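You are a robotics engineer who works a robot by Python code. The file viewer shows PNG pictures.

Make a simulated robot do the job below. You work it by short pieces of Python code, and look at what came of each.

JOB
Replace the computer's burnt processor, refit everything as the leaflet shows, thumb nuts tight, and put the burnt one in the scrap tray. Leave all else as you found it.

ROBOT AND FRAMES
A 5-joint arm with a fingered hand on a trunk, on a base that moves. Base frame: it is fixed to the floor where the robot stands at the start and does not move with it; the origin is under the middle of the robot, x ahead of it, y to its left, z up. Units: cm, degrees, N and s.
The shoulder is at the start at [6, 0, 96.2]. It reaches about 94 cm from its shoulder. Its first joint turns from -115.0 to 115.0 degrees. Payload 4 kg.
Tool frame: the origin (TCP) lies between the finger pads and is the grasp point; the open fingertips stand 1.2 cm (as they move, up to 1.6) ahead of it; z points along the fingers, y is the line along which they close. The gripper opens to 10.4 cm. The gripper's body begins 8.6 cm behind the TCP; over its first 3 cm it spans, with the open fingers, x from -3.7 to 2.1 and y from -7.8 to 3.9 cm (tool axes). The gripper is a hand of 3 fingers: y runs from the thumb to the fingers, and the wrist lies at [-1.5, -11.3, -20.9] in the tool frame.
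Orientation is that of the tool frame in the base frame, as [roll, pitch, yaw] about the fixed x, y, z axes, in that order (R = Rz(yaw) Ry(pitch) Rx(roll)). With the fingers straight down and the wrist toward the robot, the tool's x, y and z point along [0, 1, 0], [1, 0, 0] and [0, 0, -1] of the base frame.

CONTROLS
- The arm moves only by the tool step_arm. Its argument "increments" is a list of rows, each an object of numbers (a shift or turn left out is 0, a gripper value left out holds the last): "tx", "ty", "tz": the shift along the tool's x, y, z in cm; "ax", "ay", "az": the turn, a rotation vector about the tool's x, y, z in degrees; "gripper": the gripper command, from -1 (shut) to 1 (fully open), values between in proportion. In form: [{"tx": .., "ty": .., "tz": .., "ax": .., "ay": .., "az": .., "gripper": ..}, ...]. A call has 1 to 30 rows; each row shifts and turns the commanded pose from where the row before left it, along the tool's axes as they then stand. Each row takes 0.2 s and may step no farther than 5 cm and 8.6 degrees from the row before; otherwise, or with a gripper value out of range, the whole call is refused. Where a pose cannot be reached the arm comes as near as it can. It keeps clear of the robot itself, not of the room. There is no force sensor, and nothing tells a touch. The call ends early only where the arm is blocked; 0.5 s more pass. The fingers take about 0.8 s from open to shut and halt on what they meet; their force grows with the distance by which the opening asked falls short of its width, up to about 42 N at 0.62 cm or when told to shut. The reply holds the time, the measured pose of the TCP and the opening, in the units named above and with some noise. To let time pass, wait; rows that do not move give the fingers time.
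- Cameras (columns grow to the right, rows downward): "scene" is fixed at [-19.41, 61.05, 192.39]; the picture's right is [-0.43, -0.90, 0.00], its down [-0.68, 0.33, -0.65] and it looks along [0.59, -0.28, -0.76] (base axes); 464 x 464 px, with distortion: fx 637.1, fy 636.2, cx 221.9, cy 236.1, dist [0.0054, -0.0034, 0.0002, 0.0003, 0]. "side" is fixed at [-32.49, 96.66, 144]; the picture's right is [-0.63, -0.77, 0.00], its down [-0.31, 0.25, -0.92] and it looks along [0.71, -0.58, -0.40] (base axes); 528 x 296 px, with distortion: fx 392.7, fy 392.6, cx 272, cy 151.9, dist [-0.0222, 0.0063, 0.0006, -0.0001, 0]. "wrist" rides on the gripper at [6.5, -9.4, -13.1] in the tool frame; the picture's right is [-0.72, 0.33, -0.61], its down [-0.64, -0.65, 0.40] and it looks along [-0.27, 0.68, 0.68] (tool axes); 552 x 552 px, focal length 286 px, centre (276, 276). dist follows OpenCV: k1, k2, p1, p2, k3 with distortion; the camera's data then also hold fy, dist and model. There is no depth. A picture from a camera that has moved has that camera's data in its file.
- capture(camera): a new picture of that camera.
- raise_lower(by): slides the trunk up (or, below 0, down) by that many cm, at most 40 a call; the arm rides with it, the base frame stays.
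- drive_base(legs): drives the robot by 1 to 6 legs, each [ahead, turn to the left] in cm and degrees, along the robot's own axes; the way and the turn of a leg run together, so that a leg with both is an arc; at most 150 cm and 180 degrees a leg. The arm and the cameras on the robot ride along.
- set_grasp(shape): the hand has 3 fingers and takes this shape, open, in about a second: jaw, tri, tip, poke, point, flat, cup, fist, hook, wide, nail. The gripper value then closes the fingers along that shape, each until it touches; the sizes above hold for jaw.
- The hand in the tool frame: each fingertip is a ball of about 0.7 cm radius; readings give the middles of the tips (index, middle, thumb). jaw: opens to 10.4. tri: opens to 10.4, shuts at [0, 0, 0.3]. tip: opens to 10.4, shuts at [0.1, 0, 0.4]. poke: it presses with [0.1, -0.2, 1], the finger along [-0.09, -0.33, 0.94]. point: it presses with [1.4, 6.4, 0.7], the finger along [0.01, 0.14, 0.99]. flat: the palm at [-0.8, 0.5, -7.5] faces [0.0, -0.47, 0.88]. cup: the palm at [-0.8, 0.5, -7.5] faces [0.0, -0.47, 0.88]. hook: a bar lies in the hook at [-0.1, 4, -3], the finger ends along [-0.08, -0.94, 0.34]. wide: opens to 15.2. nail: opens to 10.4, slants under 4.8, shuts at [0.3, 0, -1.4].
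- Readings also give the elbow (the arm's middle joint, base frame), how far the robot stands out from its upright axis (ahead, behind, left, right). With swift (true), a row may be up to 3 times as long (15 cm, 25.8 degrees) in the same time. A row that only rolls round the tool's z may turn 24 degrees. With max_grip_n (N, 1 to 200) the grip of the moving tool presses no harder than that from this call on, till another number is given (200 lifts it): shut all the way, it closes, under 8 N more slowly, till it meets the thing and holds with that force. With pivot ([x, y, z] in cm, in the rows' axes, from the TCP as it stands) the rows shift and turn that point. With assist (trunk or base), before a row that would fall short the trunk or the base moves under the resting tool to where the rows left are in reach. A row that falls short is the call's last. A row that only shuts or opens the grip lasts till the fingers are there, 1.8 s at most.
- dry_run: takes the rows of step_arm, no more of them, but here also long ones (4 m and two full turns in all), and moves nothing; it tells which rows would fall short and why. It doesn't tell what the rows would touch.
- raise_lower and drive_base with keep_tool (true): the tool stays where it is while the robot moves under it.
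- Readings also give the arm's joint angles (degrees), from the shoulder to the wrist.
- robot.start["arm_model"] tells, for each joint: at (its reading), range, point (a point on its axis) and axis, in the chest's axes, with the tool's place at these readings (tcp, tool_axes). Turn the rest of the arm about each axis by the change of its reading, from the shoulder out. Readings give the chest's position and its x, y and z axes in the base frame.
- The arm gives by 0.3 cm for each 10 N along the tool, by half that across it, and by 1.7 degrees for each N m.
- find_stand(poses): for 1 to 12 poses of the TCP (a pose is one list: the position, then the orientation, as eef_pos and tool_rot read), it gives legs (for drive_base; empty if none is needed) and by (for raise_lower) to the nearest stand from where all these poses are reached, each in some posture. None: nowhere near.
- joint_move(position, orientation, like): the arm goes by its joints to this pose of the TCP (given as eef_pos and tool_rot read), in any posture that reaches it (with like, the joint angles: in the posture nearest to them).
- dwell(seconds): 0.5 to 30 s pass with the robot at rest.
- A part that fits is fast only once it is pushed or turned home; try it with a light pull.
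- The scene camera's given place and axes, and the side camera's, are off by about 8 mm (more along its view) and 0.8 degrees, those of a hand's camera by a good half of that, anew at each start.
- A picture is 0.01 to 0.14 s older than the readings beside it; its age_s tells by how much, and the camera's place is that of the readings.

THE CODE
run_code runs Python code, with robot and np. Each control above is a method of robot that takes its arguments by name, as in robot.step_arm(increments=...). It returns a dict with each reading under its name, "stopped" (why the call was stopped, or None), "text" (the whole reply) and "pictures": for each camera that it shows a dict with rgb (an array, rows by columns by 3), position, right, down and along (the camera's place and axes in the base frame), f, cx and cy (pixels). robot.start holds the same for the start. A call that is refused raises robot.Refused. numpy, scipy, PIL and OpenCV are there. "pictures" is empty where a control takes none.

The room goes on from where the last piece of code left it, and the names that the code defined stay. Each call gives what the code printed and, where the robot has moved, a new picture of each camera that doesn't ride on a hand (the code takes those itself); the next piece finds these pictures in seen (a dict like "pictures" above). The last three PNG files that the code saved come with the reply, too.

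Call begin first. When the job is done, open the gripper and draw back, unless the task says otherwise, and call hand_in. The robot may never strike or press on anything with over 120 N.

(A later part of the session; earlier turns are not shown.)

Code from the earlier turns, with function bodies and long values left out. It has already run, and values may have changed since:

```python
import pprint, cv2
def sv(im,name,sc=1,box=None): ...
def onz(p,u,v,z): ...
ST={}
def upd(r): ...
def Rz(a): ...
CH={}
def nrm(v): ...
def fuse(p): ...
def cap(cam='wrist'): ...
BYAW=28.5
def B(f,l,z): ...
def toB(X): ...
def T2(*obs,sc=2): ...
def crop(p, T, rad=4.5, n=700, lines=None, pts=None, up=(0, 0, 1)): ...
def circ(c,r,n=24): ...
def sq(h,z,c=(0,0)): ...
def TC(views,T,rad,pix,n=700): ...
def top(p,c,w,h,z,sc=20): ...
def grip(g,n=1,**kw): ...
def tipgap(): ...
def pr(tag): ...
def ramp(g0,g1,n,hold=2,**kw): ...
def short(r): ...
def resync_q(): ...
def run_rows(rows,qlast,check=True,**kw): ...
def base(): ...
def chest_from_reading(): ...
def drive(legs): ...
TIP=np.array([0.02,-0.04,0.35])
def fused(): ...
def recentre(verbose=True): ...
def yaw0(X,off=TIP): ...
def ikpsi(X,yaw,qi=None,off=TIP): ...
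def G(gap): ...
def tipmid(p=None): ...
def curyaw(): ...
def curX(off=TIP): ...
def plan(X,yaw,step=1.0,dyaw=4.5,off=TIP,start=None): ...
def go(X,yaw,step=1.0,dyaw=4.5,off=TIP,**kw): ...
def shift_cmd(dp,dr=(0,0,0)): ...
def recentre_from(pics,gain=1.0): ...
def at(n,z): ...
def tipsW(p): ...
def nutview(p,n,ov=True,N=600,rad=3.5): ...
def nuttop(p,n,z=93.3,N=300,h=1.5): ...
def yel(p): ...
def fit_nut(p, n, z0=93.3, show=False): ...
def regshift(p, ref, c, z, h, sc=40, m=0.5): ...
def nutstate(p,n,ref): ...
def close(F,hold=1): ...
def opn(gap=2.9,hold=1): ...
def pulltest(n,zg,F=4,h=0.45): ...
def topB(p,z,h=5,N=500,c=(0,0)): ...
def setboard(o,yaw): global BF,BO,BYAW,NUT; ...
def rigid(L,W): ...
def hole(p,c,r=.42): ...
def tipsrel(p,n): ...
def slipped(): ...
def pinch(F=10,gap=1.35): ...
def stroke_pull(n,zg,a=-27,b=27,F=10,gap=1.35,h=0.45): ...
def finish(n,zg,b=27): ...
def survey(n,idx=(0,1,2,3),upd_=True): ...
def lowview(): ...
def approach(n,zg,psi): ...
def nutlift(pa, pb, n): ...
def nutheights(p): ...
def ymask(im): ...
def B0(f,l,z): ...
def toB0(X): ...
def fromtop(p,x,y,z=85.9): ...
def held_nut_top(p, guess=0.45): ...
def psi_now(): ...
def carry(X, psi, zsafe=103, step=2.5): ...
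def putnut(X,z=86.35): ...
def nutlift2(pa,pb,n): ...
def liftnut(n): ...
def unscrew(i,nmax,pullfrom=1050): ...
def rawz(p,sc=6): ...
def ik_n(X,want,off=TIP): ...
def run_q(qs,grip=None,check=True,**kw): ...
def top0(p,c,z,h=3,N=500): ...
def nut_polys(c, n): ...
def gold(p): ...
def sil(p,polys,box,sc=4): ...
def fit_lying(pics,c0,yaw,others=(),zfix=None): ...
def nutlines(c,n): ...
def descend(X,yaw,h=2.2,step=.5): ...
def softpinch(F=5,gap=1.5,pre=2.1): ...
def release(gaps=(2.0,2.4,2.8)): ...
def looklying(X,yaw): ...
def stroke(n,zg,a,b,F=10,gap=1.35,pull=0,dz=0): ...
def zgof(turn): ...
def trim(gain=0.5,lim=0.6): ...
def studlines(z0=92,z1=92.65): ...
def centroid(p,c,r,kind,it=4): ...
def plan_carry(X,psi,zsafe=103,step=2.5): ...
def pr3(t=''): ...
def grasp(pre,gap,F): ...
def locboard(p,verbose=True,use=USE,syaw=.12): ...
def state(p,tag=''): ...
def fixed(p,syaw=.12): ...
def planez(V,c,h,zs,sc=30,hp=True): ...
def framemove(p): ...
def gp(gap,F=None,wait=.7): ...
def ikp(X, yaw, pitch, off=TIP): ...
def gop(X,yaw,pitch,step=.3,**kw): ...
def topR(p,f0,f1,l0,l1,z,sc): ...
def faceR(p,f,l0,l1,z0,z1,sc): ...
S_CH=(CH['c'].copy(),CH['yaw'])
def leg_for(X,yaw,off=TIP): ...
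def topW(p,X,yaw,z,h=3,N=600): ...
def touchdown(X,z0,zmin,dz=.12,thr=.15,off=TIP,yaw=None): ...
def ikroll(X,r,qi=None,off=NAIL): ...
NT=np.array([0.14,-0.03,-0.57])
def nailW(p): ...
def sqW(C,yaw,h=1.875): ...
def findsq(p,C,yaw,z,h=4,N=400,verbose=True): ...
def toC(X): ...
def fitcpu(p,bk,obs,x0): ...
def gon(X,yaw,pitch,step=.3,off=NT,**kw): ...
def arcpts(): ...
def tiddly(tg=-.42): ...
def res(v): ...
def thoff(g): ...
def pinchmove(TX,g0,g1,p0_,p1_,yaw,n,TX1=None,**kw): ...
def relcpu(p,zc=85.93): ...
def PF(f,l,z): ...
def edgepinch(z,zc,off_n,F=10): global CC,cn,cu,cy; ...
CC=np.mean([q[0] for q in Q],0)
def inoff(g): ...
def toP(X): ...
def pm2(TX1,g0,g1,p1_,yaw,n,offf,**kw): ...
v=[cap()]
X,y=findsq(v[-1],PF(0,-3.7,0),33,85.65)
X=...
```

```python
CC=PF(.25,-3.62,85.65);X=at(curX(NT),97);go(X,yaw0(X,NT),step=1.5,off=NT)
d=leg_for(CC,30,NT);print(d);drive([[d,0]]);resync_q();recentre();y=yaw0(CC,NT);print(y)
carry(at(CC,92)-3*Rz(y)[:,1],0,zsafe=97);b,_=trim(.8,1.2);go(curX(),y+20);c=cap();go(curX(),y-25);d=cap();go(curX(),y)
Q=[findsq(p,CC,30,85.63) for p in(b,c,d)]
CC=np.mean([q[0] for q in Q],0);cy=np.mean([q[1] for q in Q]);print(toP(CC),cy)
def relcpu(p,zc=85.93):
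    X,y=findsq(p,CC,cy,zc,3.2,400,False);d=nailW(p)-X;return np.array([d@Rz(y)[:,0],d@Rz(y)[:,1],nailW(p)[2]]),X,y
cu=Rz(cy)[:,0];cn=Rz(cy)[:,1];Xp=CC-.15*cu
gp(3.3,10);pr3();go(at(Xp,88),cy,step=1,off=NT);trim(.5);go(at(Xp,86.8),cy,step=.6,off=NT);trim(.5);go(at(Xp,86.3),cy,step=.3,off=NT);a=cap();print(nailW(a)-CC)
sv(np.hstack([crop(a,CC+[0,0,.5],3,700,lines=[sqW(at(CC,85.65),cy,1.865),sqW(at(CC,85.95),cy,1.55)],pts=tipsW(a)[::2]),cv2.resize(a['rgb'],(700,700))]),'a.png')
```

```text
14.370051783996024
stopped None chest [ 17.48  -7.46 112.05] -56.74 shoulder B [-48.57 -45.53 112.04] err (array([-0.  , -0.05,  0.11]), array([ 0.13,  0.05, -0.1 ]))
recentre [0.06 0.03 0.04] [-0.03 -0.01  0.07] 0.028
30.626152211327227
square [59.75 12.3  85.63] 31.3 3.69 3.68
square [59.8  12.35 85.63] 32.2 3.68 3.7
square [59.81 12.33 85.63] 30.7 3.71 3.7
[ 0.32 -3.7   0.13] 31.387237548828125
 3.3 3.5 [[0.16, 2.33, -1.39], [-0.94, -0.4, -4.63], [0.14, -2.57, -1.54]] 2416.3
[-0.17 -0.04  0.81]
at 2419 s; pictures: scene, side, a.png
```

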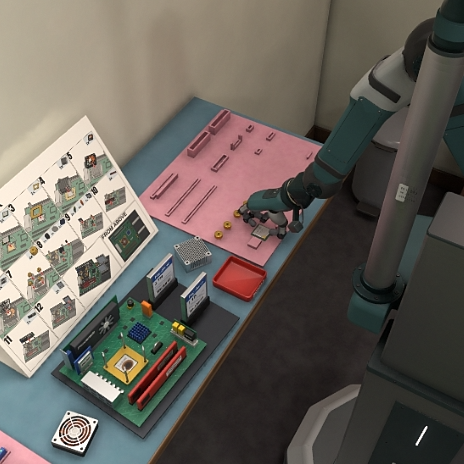

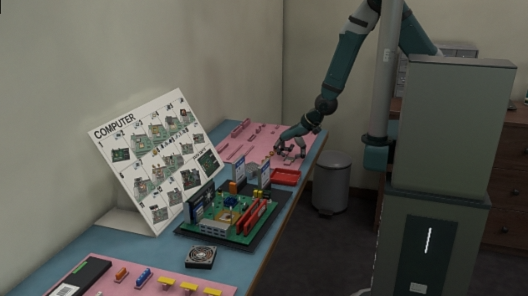

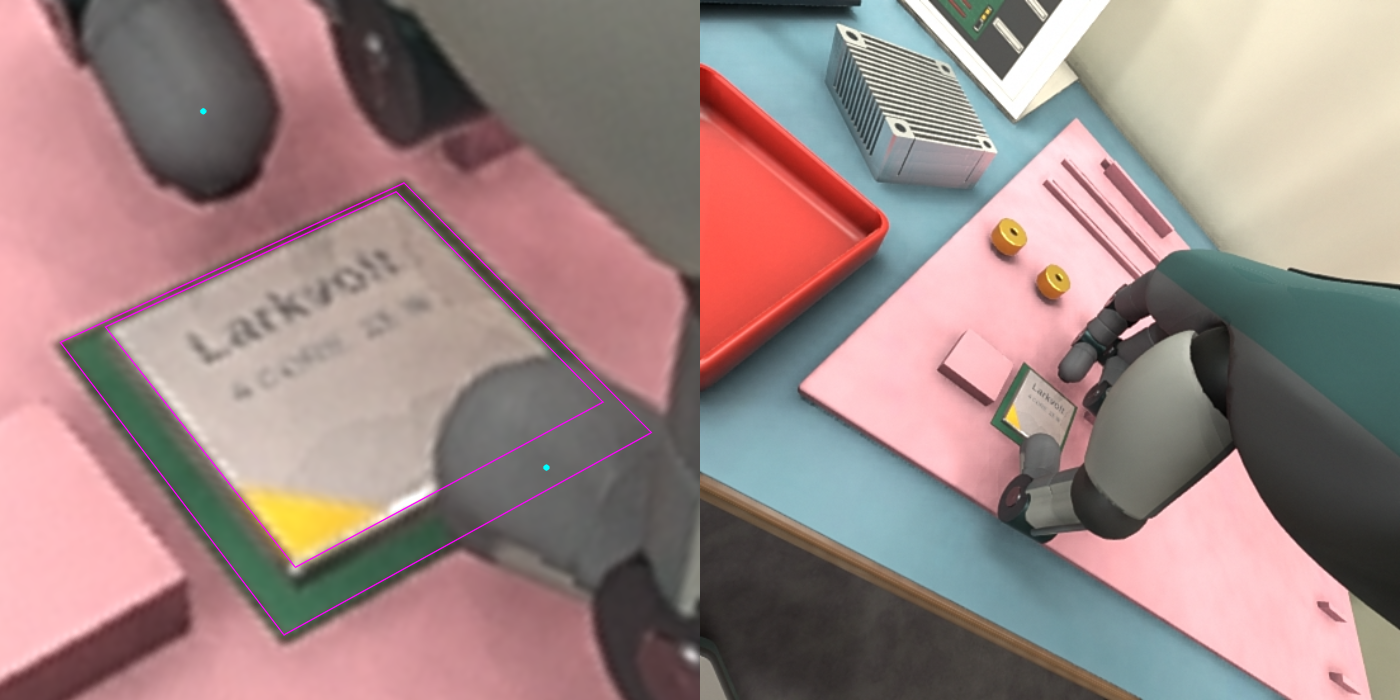

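```python
gp(2.95,10);pr3()
z=86.1;log=[]
while z>85.5:
    go(at(Xp,z),cy,off=NT);p=cap();e=nailW(p)[2]-z;log.append((round(z,2),round(nailW(p)[2],2)))
    if e>.2:break
    z-=.1
print(log);a=p
go(at(Xp,z+.1),cy,off=NT);gp(1.6,10,.5);pr3('shut');b=cap();print(nailW(b))
go(at(Xp,86.6),cy,step=.8,off=NT);pr3('lift')
for k in range(3): upd(robot.dwell(seconds=4));pr3('hold')
c=cap()
sv(np.hstack([crop(p,CC+[0,0,.6],3,600,lines=[sqW(at(CC,85.65),cy,1.865)]) for p in(a,b,c)]),'a.png')
```

```text
2.84 3.09 [[0.15, 2.22, -1.32], [-0.94, -0.4, -4.63], [0.14, -2.27, -1.5]] 2421.0
[(86.1, np.float64(86.21)), (86.0, np.float64(86.1)), (85.9, np.float64(86.11))]
shut 1.56 1.76 [[0.36, 1.57, -1.27], [-0.94, -0.4, -4.63], [0.22, -1.59, -1.48]] 2424.6
[59.67 12.33 86.1 ]
lift 1.56 1.76 [[0.36, 1.57, -1.27], [-0.94, -0.4, -4.63], [0.22, -1.59, -1.48]] 2425.3
hold 1.56 1.76 [[0.36, 1.57, -1.27], [-0.94, -0.4, -4.63], [0.22, -1.59, -1.48]] 2429.3
hold 1.56 1.76 [[0.36, 1.57, -1.27], [-0.94, -0.4, -4.63], [0.22, -1.59, -1.48]] 2433.3
hold 1.56 1.76 [[0.36, 1.57, -1.27], [-0.94, -0.4, -4.63], [0.22, -1.59, -1.48]] 2437.3
at 2437 s; pictures: scene, side, a.png
```

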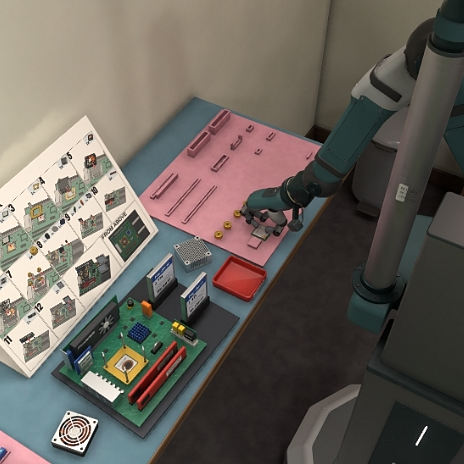

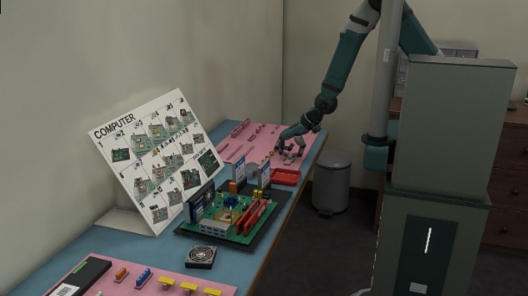

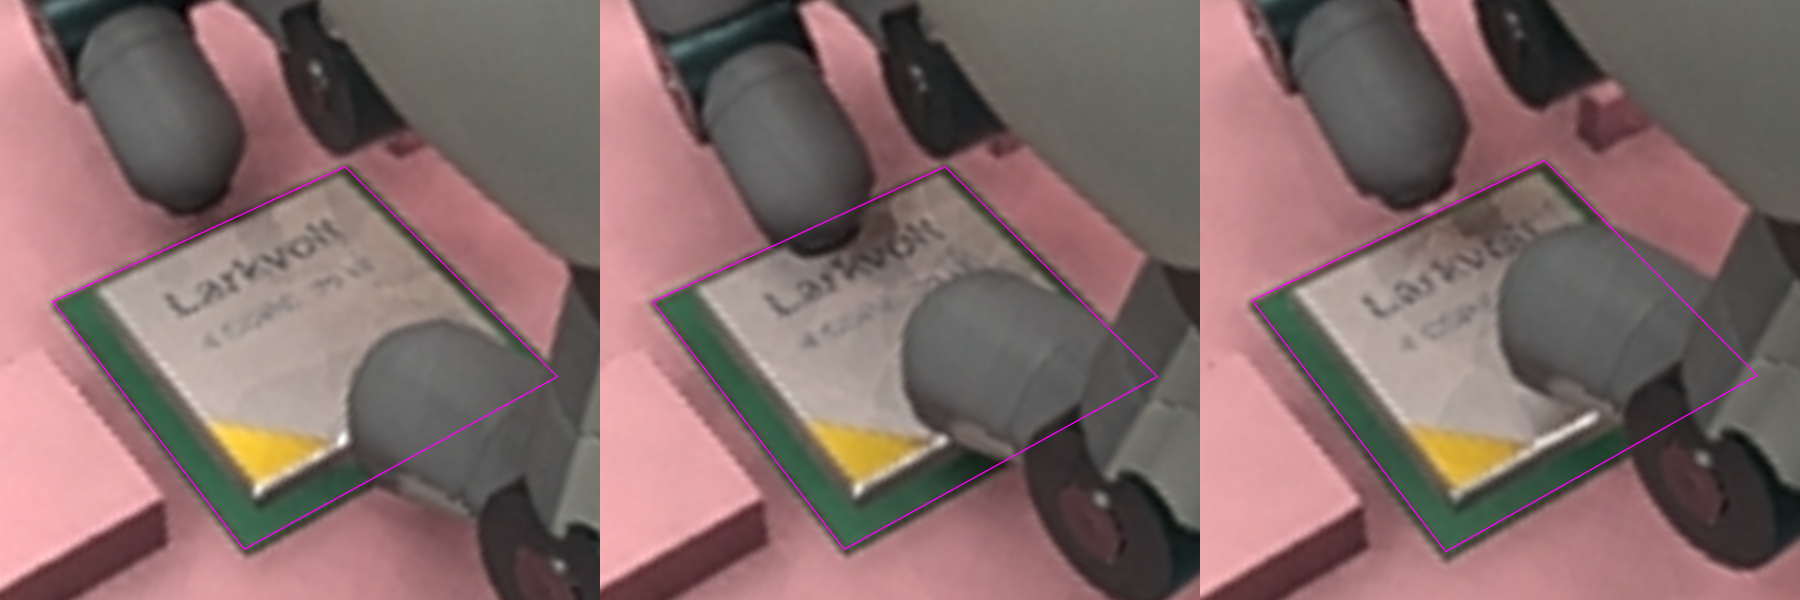

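```python
gp(3.25,10);pr3();Xp=CC-.22*cu
z=86.1;log=[]
while z>85.5:
    go(at(Xp,z),cy,off=NT);p=cap();e=nailW(p)[2]-z;log.append((round(z,2),float(round(nailW(p)[2],2))))
    if e>.27 or nailW(p)[2]<85.86:break
    z-=.1
print(log);a=p
gp(1.6,10,.5);pr3('shut');b=cap();print(nailW(b))
go(at(Xp,86.6),cy,step=.8,off=NT);pr3('lift')
if tipgap()>2.3:
    for k in range(3): upd(robot.dwell(seconds=4));pr3('hold')
c=cap()
sv(np.hstack([crop(p,CC+[0,0,.6],3,600,lines=[sqW(at(CC,85.65),cy,1.865)]) for p in(a,b,c)]),'a.png')
```

```text
3.22 3.28 [[0.16, 2.33, -1.29], [-0.94, -0.4, -4.63], [0.13, -2.35, -1.51]] 2439.1
[(86.1, 86.21), (86.0, 86.12), (85.9, 85.97), (85.8, 85.98), (85.7, 85.81)]
shut 2.5 2.78 [[0.14, 1.99, -1.31], [-0.84, -0.32, -5.86], [0.24, -2.19, -1.47]] 2444.1
[59.5  12.25 85.82]
lift 2.49 2.78 [[0.14, 1.99, -1.31], [-0.84, -0.32, -5.86], [0.24, -2.19, -1.47]] 2444.9
hold 2.49 2.78 [[0.14, 1.99, -1.31], [-0.84, -0.32, -5.86], [0.24, -2.19, -1.47]] 2448.9
hold 2.49 2.77 [[0.14, 1.99, -1.31], [-0.84, -0.17, -5.91], [0.16, -2.18, -1.54]] 2452.9
hold 2.49 2.77 [[0.14, 1.99, -1.31], [-0.84, -0.17, -5.91], [0.16, -2.18, -1.54]] 2456.9
at 2457 s; pictures: scene, side, a.png
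```

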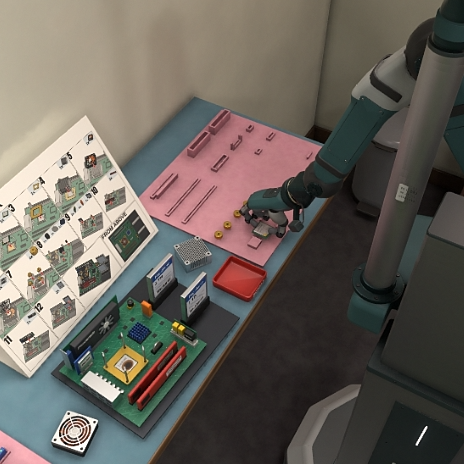

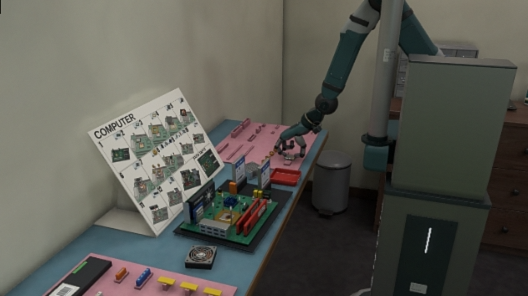

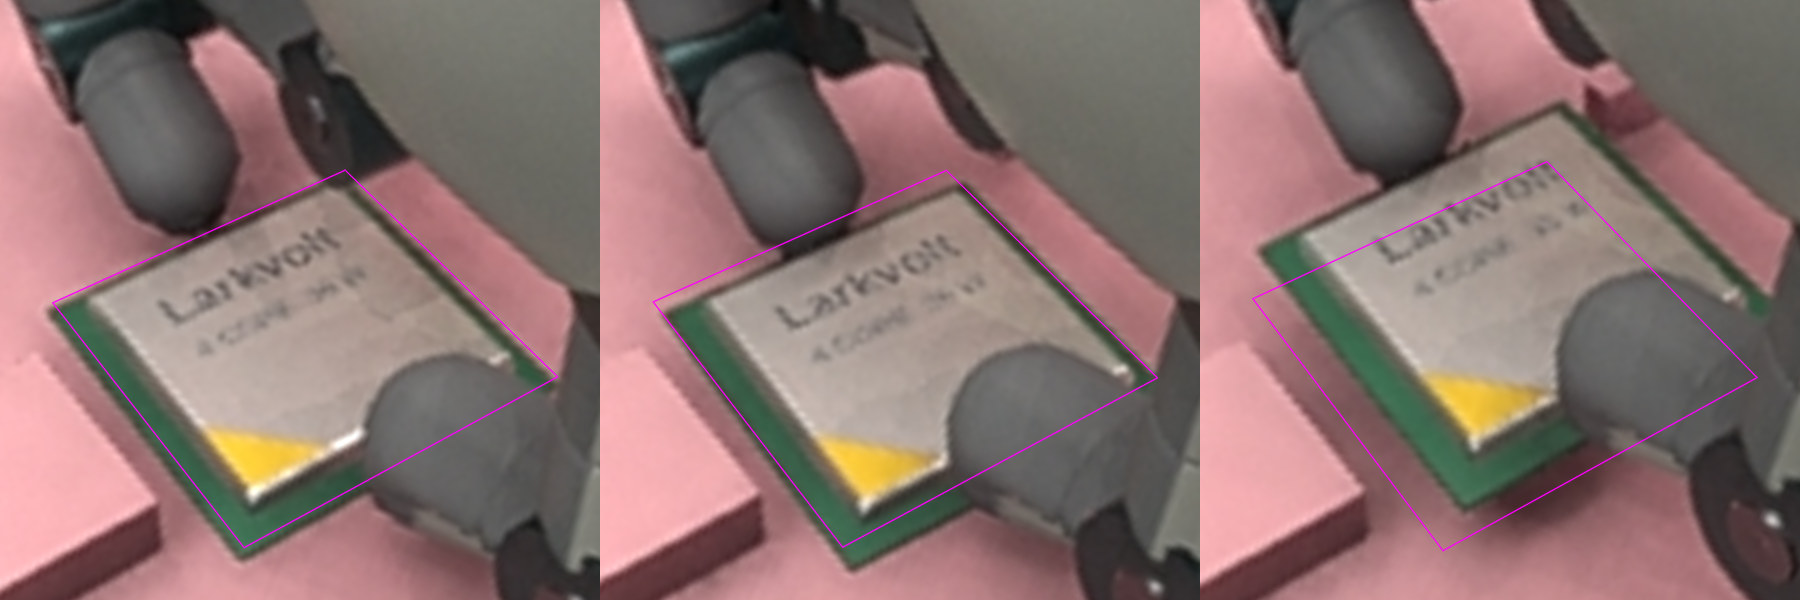

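```python
go(at(Xp,85.78),cy,step=.3,off=NT);gp(3.5,10);go(at(Xp,89),cy,step=.8,off=NT);upd(robot.set_grasp(shape='tip'));gp(3.0,10);pr3()
c=cap();CC,cy=findsq(c,CC,cy,85.63);cu=Rz(cy)[:,0];cn=Rz(cy)[:,1]
def tipW(p): return p['tool'][0]+p['tool'][1]@TIP
def probe(Xp,z0,zmin,yaw,dz=.1,thr=.22,off=TIP):
    z=z0;log=[]
    while z>zmin-1e-6:
        go(at(Xp,z),yaw,step=.4,off=off);zm=np.mean([(lambda p:(p['tool'][0]+p['tool'][1]@off)[2])(cap()) for _ in range(2)]);log.append((round(z,2),float(round(zm,2))))
        if zm-z>thr:break
        z-=dz
    print(log);return z,zm
Xp=CC.copy();go(at(Xp,88),cy,step=.6);trim(.5);go(at(Xp,87.3),cy,step=.4);trim(.5)
z,zm=probe(Xp,86.9,86.3,cy);a=cap();pr3()
sv(np.hstack([crop(a,CC+[0,0,.6],3,700,lines=[sqW(at(CC,85.65),cy,1.865)],pts=tipsW(a)[::2])]),'a.png')
```

```text
2.73 2.96 [[0.08, 2.12, 0.34], [-0.9, -0.45, -4.65], [-0.02, -2.24, 0.29]] 2465.3
square [59.63 12.15 85.63] 31.4 3.68 3.64
[(86.9, 87.01), (86.8, 86.83), (86.7, 86.68), (86.6, 86.54), (86.5, 86.56), (86.4, 86.48), (86.3, 86.48)]
 2.8 2.94 [[0.09, 2.1, 0.38], [-0.9, -0.45, -4.65], [-0.02, -2.24, 0.29]] 2470.2
at 2470 s; pictures: scene, side, a.png
```

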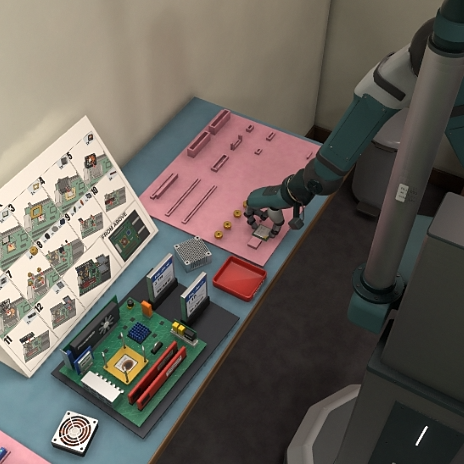

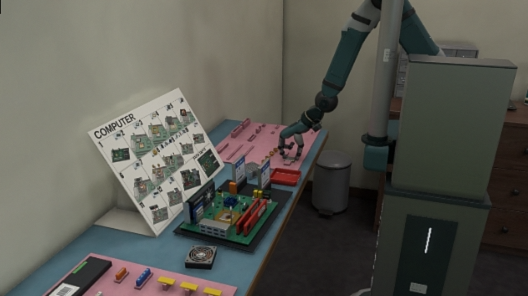

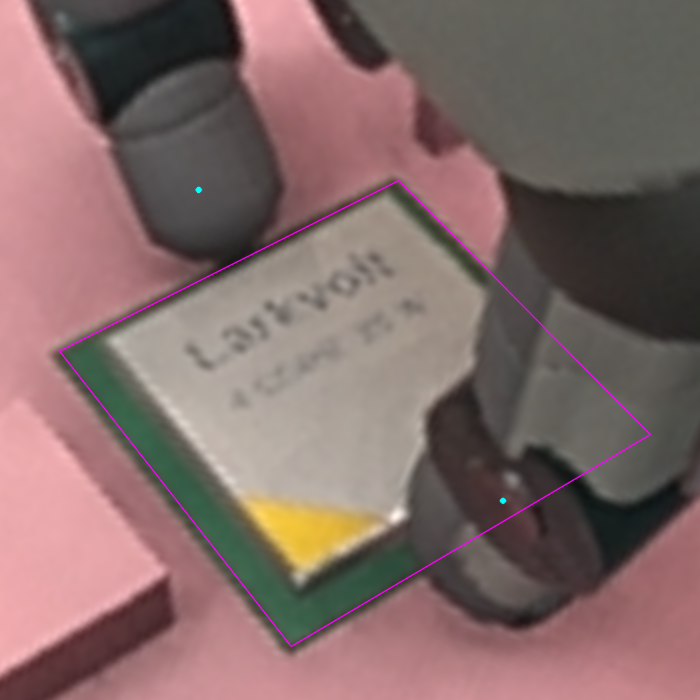

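```python
def toz(Xp,zt,yaw,off=TIP,n=4,tol=.03):
    # come down until the measured height is zt
    z=zt+.12;go(at(Xp,zt+.4),yaw,step=.5,off=off)
    for k in range(n):
        go(at(Xp,z),yaw,off=off);zm=np.mean([(lambda p:(p['tool'][0]+p['tool'][1]@off)[2])(cap()) for _ in range(2)])
        if zm<zt+tol:break
        z-=min(.1,zm-zt)
    print('z',round(zm,2),'cmd',round(z,2));return z
def trypinch(zt,F=8,g=.9,g0=2.6):
    global CC,cy,cu,cn
    go(at(curX(),87.6),cy,step=.6);gp(g0,F);c=cap();CC,cy=findsq(c,CC,cy,85.63);cu=Rz(cy)[:,0];cn=Rz(cy)[:,1]
    z=toz(CC,zt,cy);gp(g,F,.5);pr3('shut');b=cap();print(tipW(b)[2])
    go(at(CC,z+.8),cy,step=.8);upd(robot.dwell(seconds=1));pr3('lift');return b,cap()
b,c=trypinch(86.74)
sv(np.hstack([crop(p,CC+[0,0,.6],3,600,lines=[sqW(at(CC,85.65),cy,1.865)]) for p in(b,c)]),'a.png')
```

```text
square [59.6  12.2  85.63] 31.4 3.68 3.66
z 86.68 cmd 86.69
shut 1.28 1.12 [[0.05, 1.35, 0.42], [-0.74, -0.43, -5.37], [-0.07, -1.17, 0.31]] 2476.6
86.85007020326593
lift 0.89 0.84 [[0.13, 1.03, 0.39], [-0.97, -0.42, -4.78], [-0.02, -1.21, 0.34]] 2478.3
at 2478 s; pictures: scene, side, a.png
```

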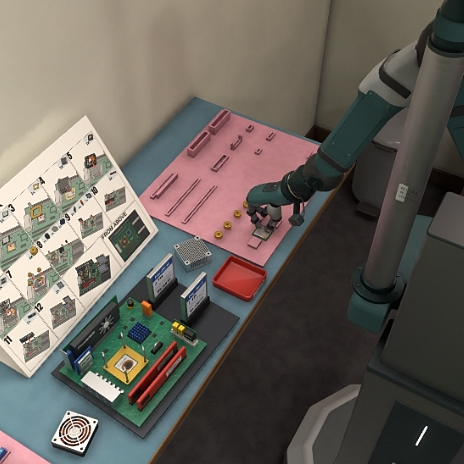

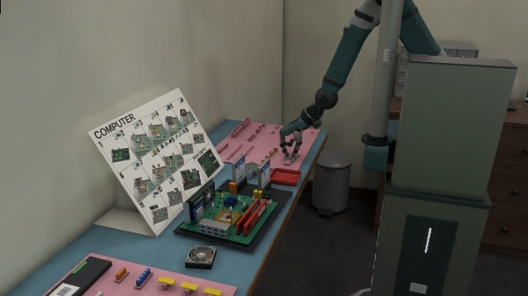

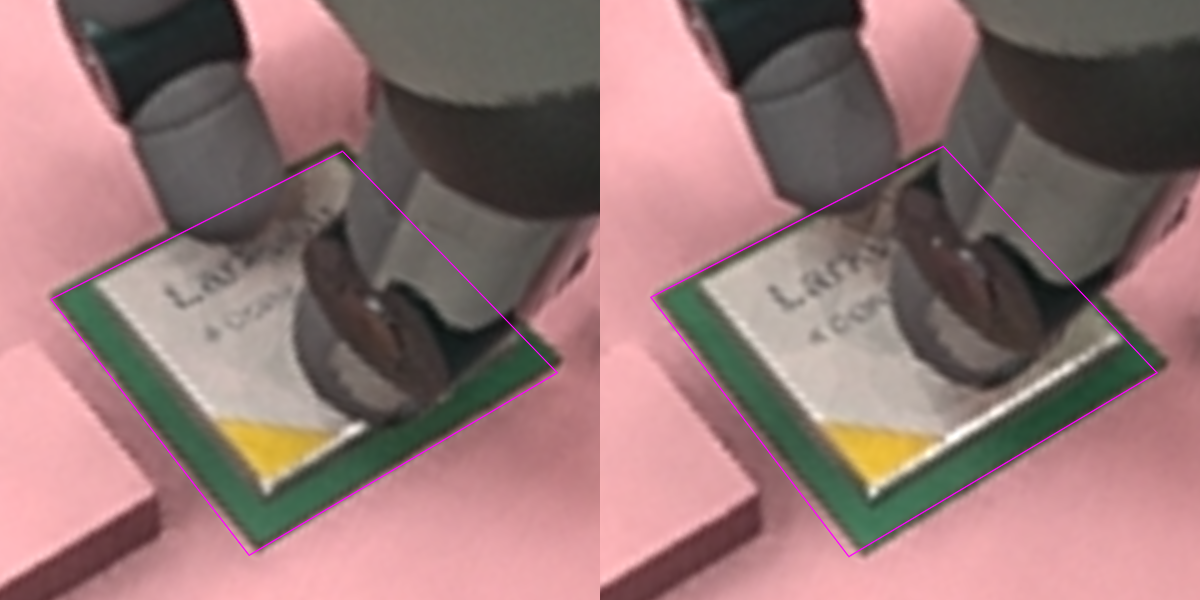

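```python
b,c=trypinch(86.78,F=15,g=.2,g0=2.0)
sv(np.hstack([crop(p,CC+[0,0,.6],3,600,lines=[sqW(at(CC,85.65),cy,1.865)]) for p in(b,c)]),'a.png')
```

```text
square [59.71 12.17 85.63] 32.8 3.71 3.69
z 86.77 cmd 86.8
shut 0.01 -0.44 [[0.21, 0.39, 0.34], [-0.91, -0.3, -4.82], [-0.03, -0.57, 0.24]] 2484.1
86.88779819064911
lift 0.01 -0.49 [[0.21, 0.39, 0.34], [-0.93, -0.17, -5.91], [-0.15, -0.52, 0.17]] 2486.0
at 2486 s; pictures: scene, side, a.png
```

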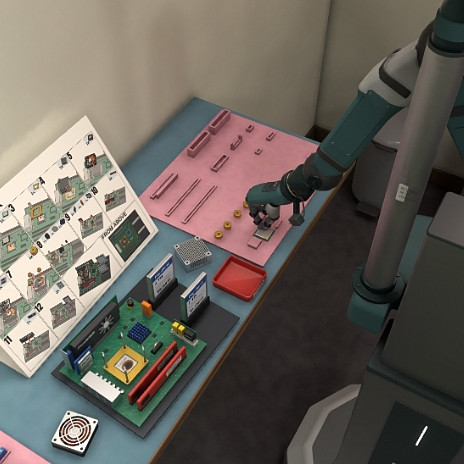

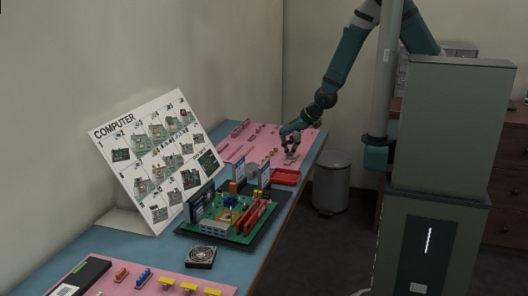

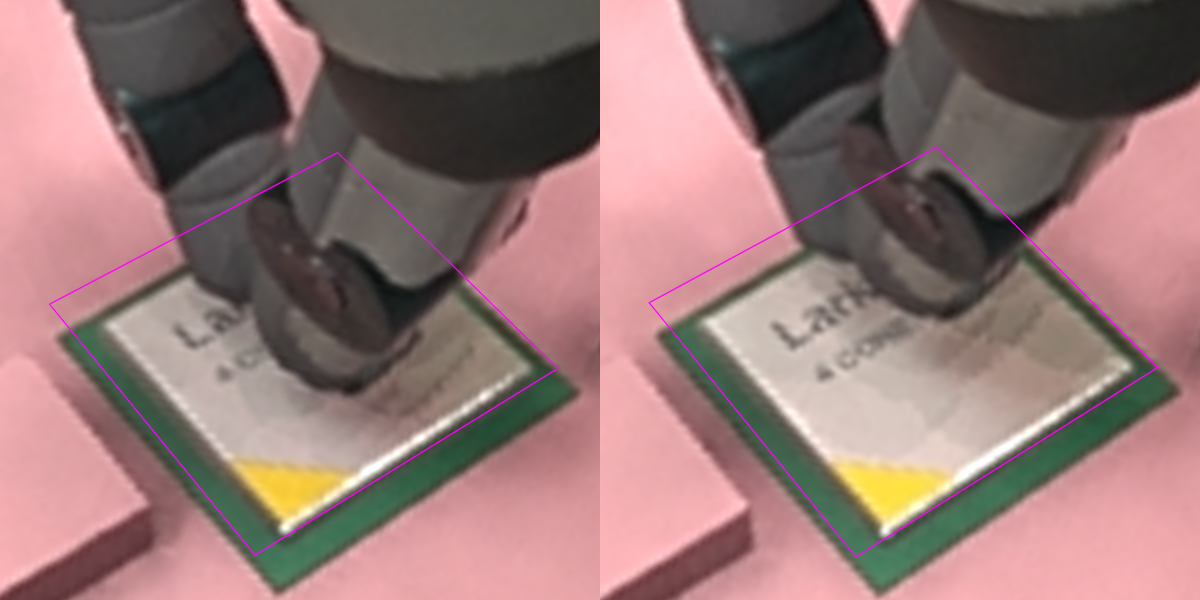

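```python
go(at(curX(),89.5),cy,step=.8);gp(3.3,10);upd(robot.set_grasp(shape='nail'));gp(3.25,10)
def lidpinch(zt,zc,F=10,g0=3.25):
    global CC,cy,cu,cn
    c=cap();r,CC,cy=relcpu(c,zc);cu=Rz(cy)[:,0];cn=Rz(cy)[:,1];Xp=CC-.22*cu;y=np.clip(cy,yaw0(CC,NT)-3,yaw0(CC,NT)+3)
    go(at(Xp,max(curX(NT)[2],zt+1.2)),y,step=1,off=NT)
    for zz in(zt+1.1,zt+.6):
        go(at(Xp,zz),y,step=.5,off=NT);c=cap();r,_,_=relcpu(c,zc);print(r);Xp=Xp+.6*(-.22-r[0])*cu+.6*(-r[1])*cn
    z=toz(Xp,zt,y,NT,n=5);gp(1.6,F,.5);pr3('shut');return Xp,y,z
go(at(CC,89.5)-2*cn,cy,step=1,off=NT)
Xp,y,z=lidpinch(85.84,85.63)
go(at(Xp,86.6),y,step=.8,off=NT);pr3('lift');c=cap()
sv(crop(c,CC+[0,0,.6],3,600),'a.png')
```

```text
[-0.09 -0.85 86.93]
[-0.18  0.48 86.37]
z 85.81 cmd 85.82
shut 2.55 2.78 [[0.15, 1.97, -1.31], [-0.89, -0.44, -5.81], [0.21, -2.21, -1.49]] 2501.2
lift 2.55 2.78 [[0.15, 1.97, -1.31], [-0.93, -0.27, -5.95], [0.21, -2.21, -1.49]] 2501.8
at 2502 s; pictures: scene, side, a.png
```

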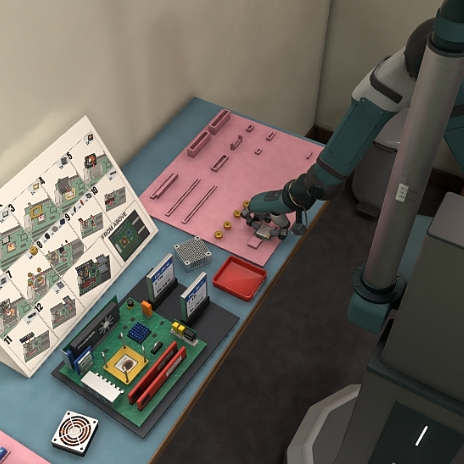

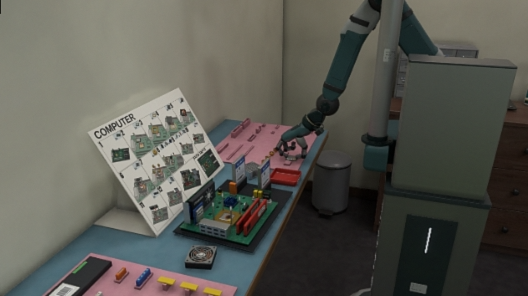

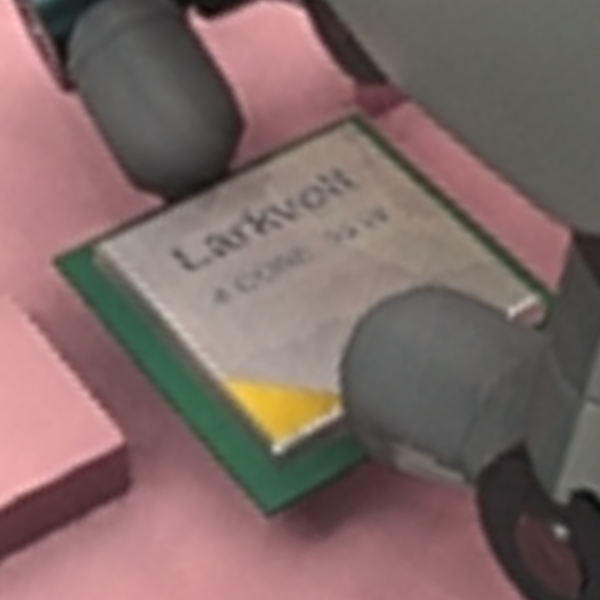

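```python
def swing(X,step=1.2): go(X,yaw0(X,NT),step=step,off=NT)
go(at(curX(NT),88.3),y,step=.6,off=NT);swing(B0(-1.5,-66,88.3));v=[cap()];pr3()
dS=(S_CH[0]-CH['c'])@CH['C'];print(dS)
drive([[dS[0]/2,0]]);resync_q();recentre();pr3();print(toB0(curX(NT)));v.append(cap())
swing(B0(-1.5,-66,88.3));dS=(S_CH[0]-CH['c'])@CH['C'];drive([[dS[0],0]]);resync_q();recentre();pr3();print(toB0(curX(NT)));v.append(cap())
sv(np.hstack([crop(p,nailW(p),3,500) for p in v]),'a.png');print(S_CH,yaw0(B(0,0,88),NT))
```

```text
2.55 2.78 [[0.15, 1.97, -1.31], [-0.93, -0.27, -5.95], [0.21, -2.21, -1.49]] 2507.2
[-44.77   0.21  -0.12]
stopped None chest [  4.66  12.09 112.16] -56.59 shoulder B [-50.26 -22.21 112.16] err (array([ 0.01, -0.27, -0.11]), array([ 0.06, -0.22, -0.01]))
recentre [ 0.04 -0.11 -0.02] [-0.06 -0.1  -0.03] 0.038
 2.55 2.78 [[0.15, 1.97, -1.31], [-0.93, -0.27, -5.95], [0.21, -2.21, -1.49]] 2509.2
[ -3.4  -42.8   88.48]
stopped None chest [ -6.97  29.64 112.07] -56.45 shoulder B [-51.88  -1.22 112.07] err (array([-0.14,  0.25, -0.01]), array([-0.  , -0.  , -0.02]))
recentre [-0.01  0.1   0.04] [ 0.02 -0.02  0.05] 0.003
 2.53 2.78 [[0.15, 1.97, -1.31], [-0.93, -0.27, -5.95], [0.21, -2.21, -1.49]] 2515.8
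[ -3.17 -44.7   88.2 ]
(array([ -6.9 ,  30.09, 112.03]), np.float64(-56.90743710971519)) 28.57658091677949
at 2516 s; pictures: scene, side, a.png
```

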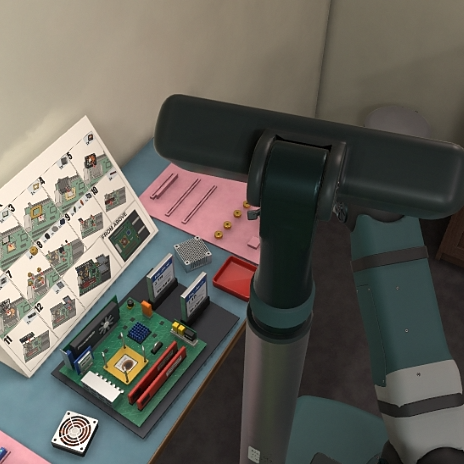

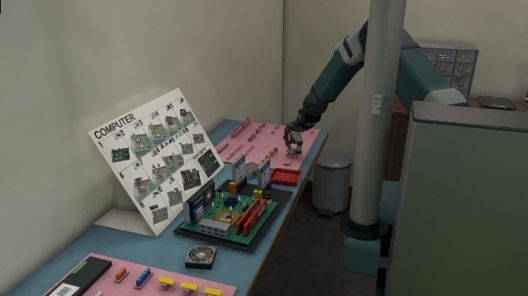

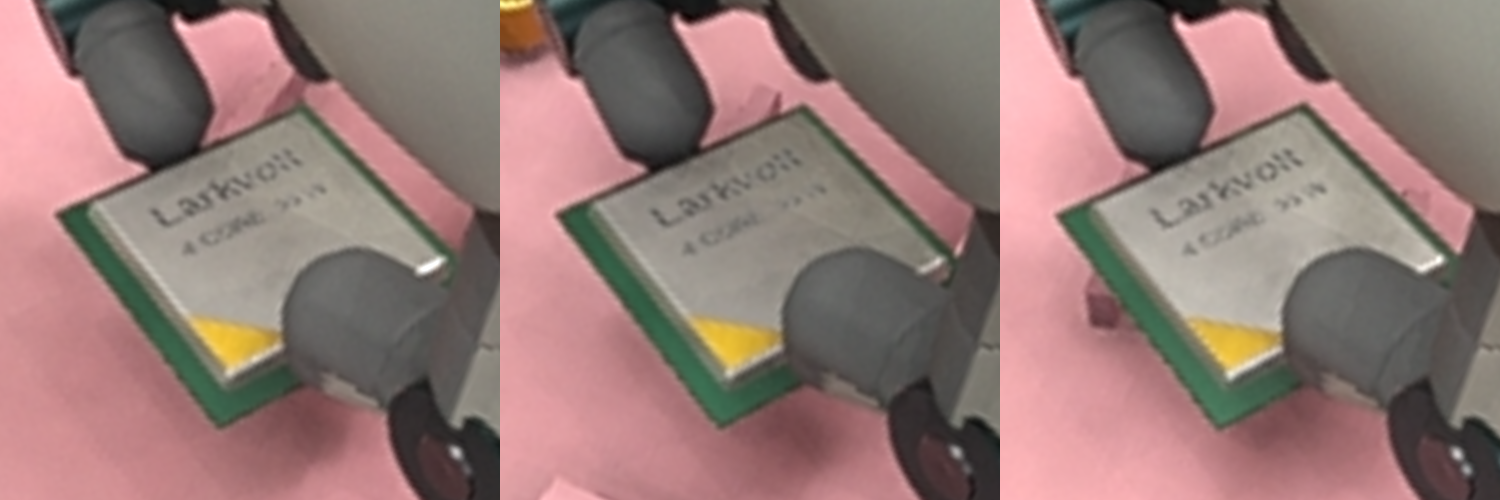

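```python
NC3=B0(-1,-55,85.65);swing(at(NC3,88));y=curyaw();trim(.5,1);go(at(NC3,86.5),y,step=.5,off=NT);z=toz(NC3,85.84,y,NT,n=4);go(at(NC3,z-.06),y,off=NT);gp(3.4,10);NCREF=cap()
go(at(NC3,90),y,step=.8,off=NT);go(at(NC3,91)-3*Rz(y)[:,1],y,step=1,off=NT);c=cap();NC3,NCY=findsq(c,NC3,y,85.63)
gp(3.0,10);carry(B(0,-3,99),0,zsafe=104);p,_=trim(.8,1.2);x,n=locboard(p,True);print(x,n)
sv(np.hstack([topB(fixed(p),87.5,5,700),crop(c,NC3,3,700)]),'a.png')
```

```text
z 85.84 cmd 85.96
square [67.43  2.14 85.63] -16.9 3.69 3.69
loc [0, 1, 2, 3, 4, 5, 6, 7] shift(B) [-0.07 -0.01 -0.01] yaw 0.01 rms px 0.07
[-0.06 -0.04 -0.01  0.01] 8
at 2534 s; pictures: scene, side, a.png
```

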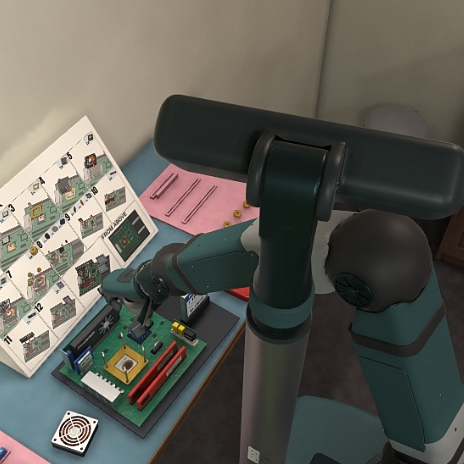

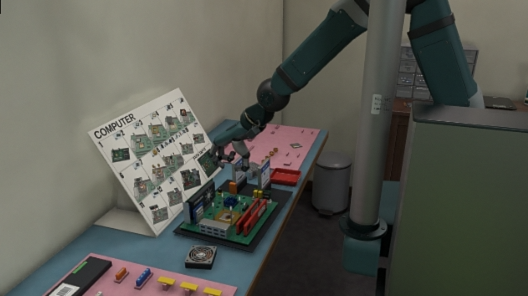

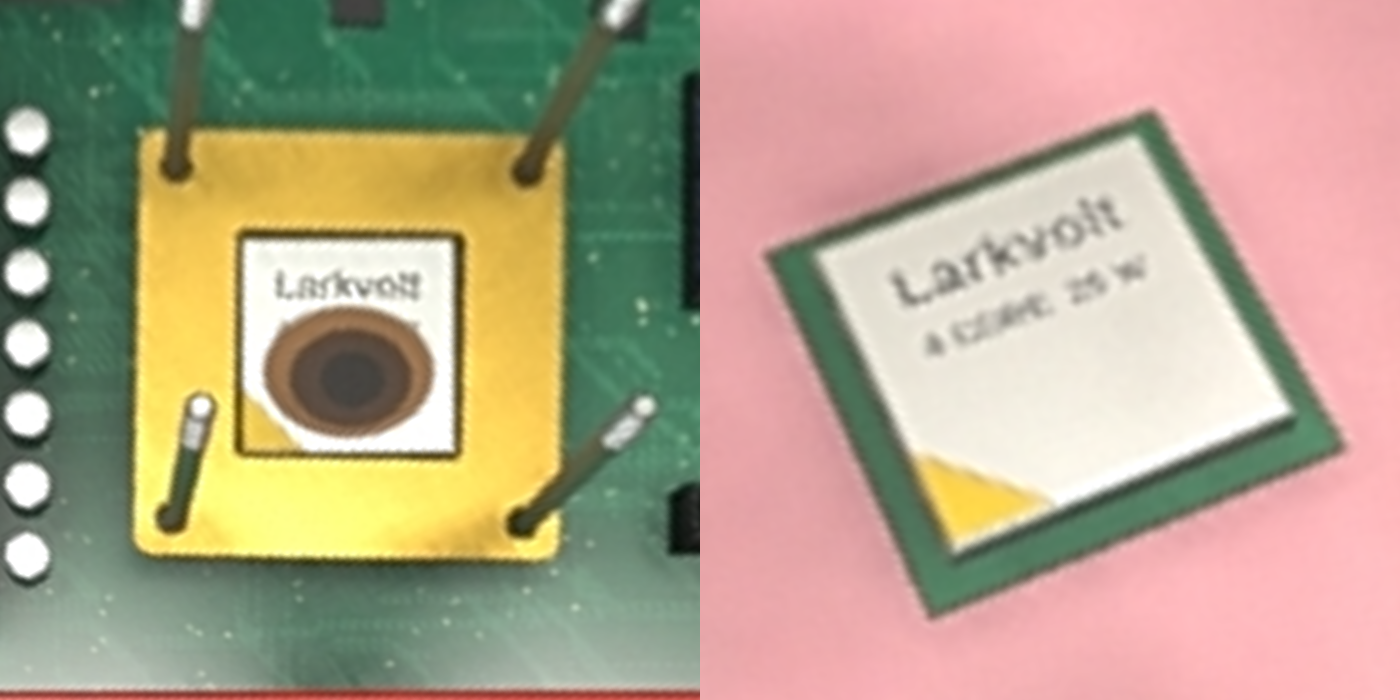

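```python
go(B(0,-5,97),yaw0(B(0,-5,97))+44,step=1.2,dyaw=4);a=fixed(cap());print(toB(a['position']))
go(B(0,-3,98),BYAW,step=1.2)
def gpitch(X,yaw,pitch): gon(X,yaw,pitch,step=1.2,off=TIP)
gpitch(B(-3,-4,99),yaw0(B(-3,-4,99)),30);b=fixed(cap());print(toB(b['position']))
gpitch(B(0,-3,99),BYAW,0)
def lid(z,h): return [B(x*h,y*h,z) for x,y in[(1,1),(1,-1),(-1,-1),(-1,1),(1,1)]]
sv(np.hstack([crop(p,B(0,0,87.5),3.3,850) for p in(a,b)]),'a.png');LV=[a,b]
```

```text
[-15.37  -0.24 103.38]
[-16.95   3.62 105.86]
at 2543 s; pictures: scene, side, a.png
```

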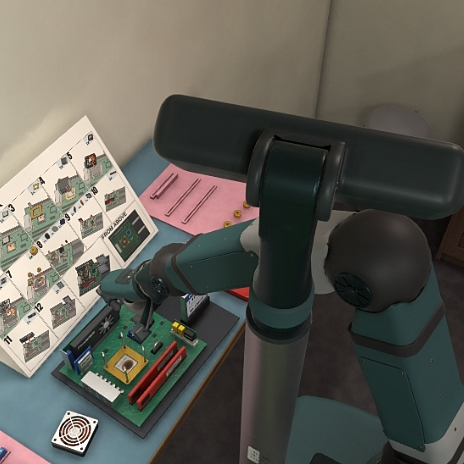

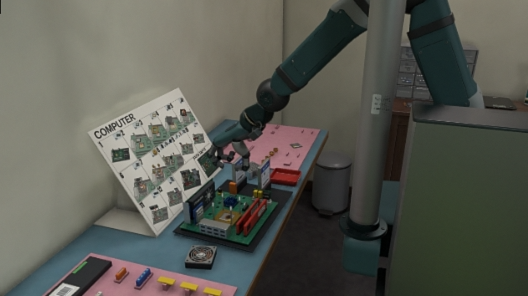

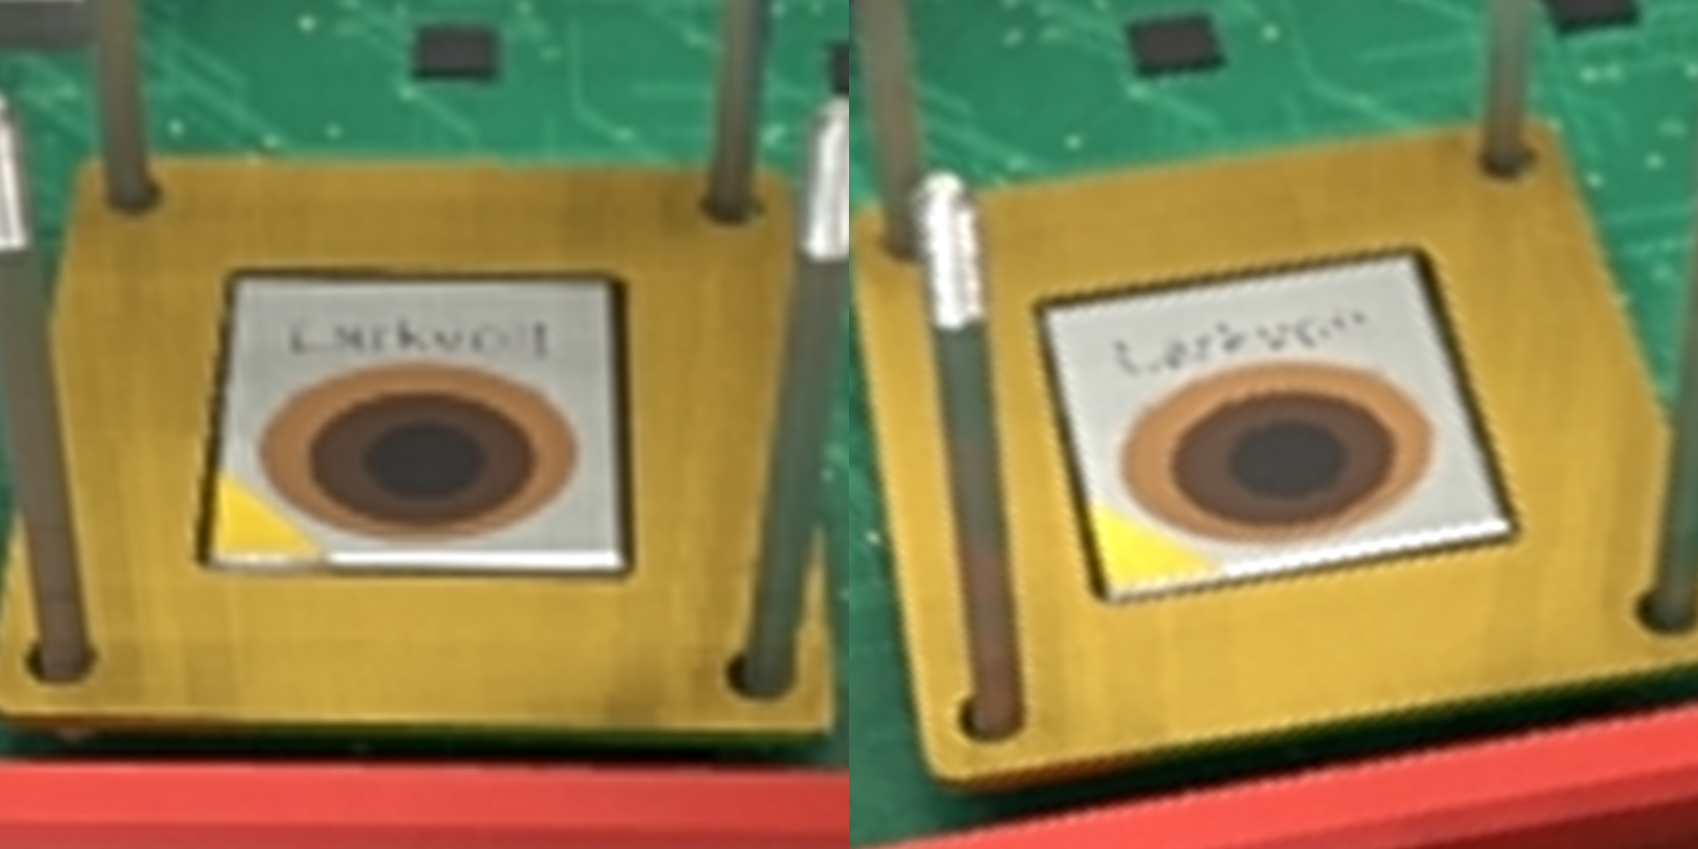

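```python
go(B(-6,-6,98),yaw0(B(-6,-6,98)),step=1.5);a=fixed(cap())
go(B(2,-8,98),yaw0(B(2,-8,98)),step=1.5);b=fixed(cap());print(toB(a['position']),toB(b['position']))
go(B(2,-3,99),yaw0(B(2,-3,99)),step=1.5)
def grid(im,f1,l1,sc,fs,ls):
    im=im.copy()
    for f in fs: y=int((f1-f)*sc);cv2.line(im,(0,y),(25,y),(255,255,0),1);cv2.putText(im,str(f),(28,y+4),0,.45,(255,255,0))
    for l in ls: x=int((l1-l)*sc);cv2.line(im,(x,0),(x,15),(255,255,0),1);cv2.putText(im,str(l),(x-6,30),0,.45,(255,255,0))
    return im
sv(np.vstack([grid(topR(p,-9,-4,-9.5,7,90.0,90),-4,7,90,[-5,-6,-7,-8],range(-9,7)) for p in(a,b)]),'a.png')
sv(np.hstack([crop(a,B(-6.5,5.3,88.3),3,700),crop(a,B(-6.5,-7.8,88.3),3,700)]),'b.png');RV2=[a,b]
```

```text
[-14.44   1.55 111.32] [ -5.99  -0.47 111.32]
at 2548 s; pictures: scene, side, a.png, b.png
```

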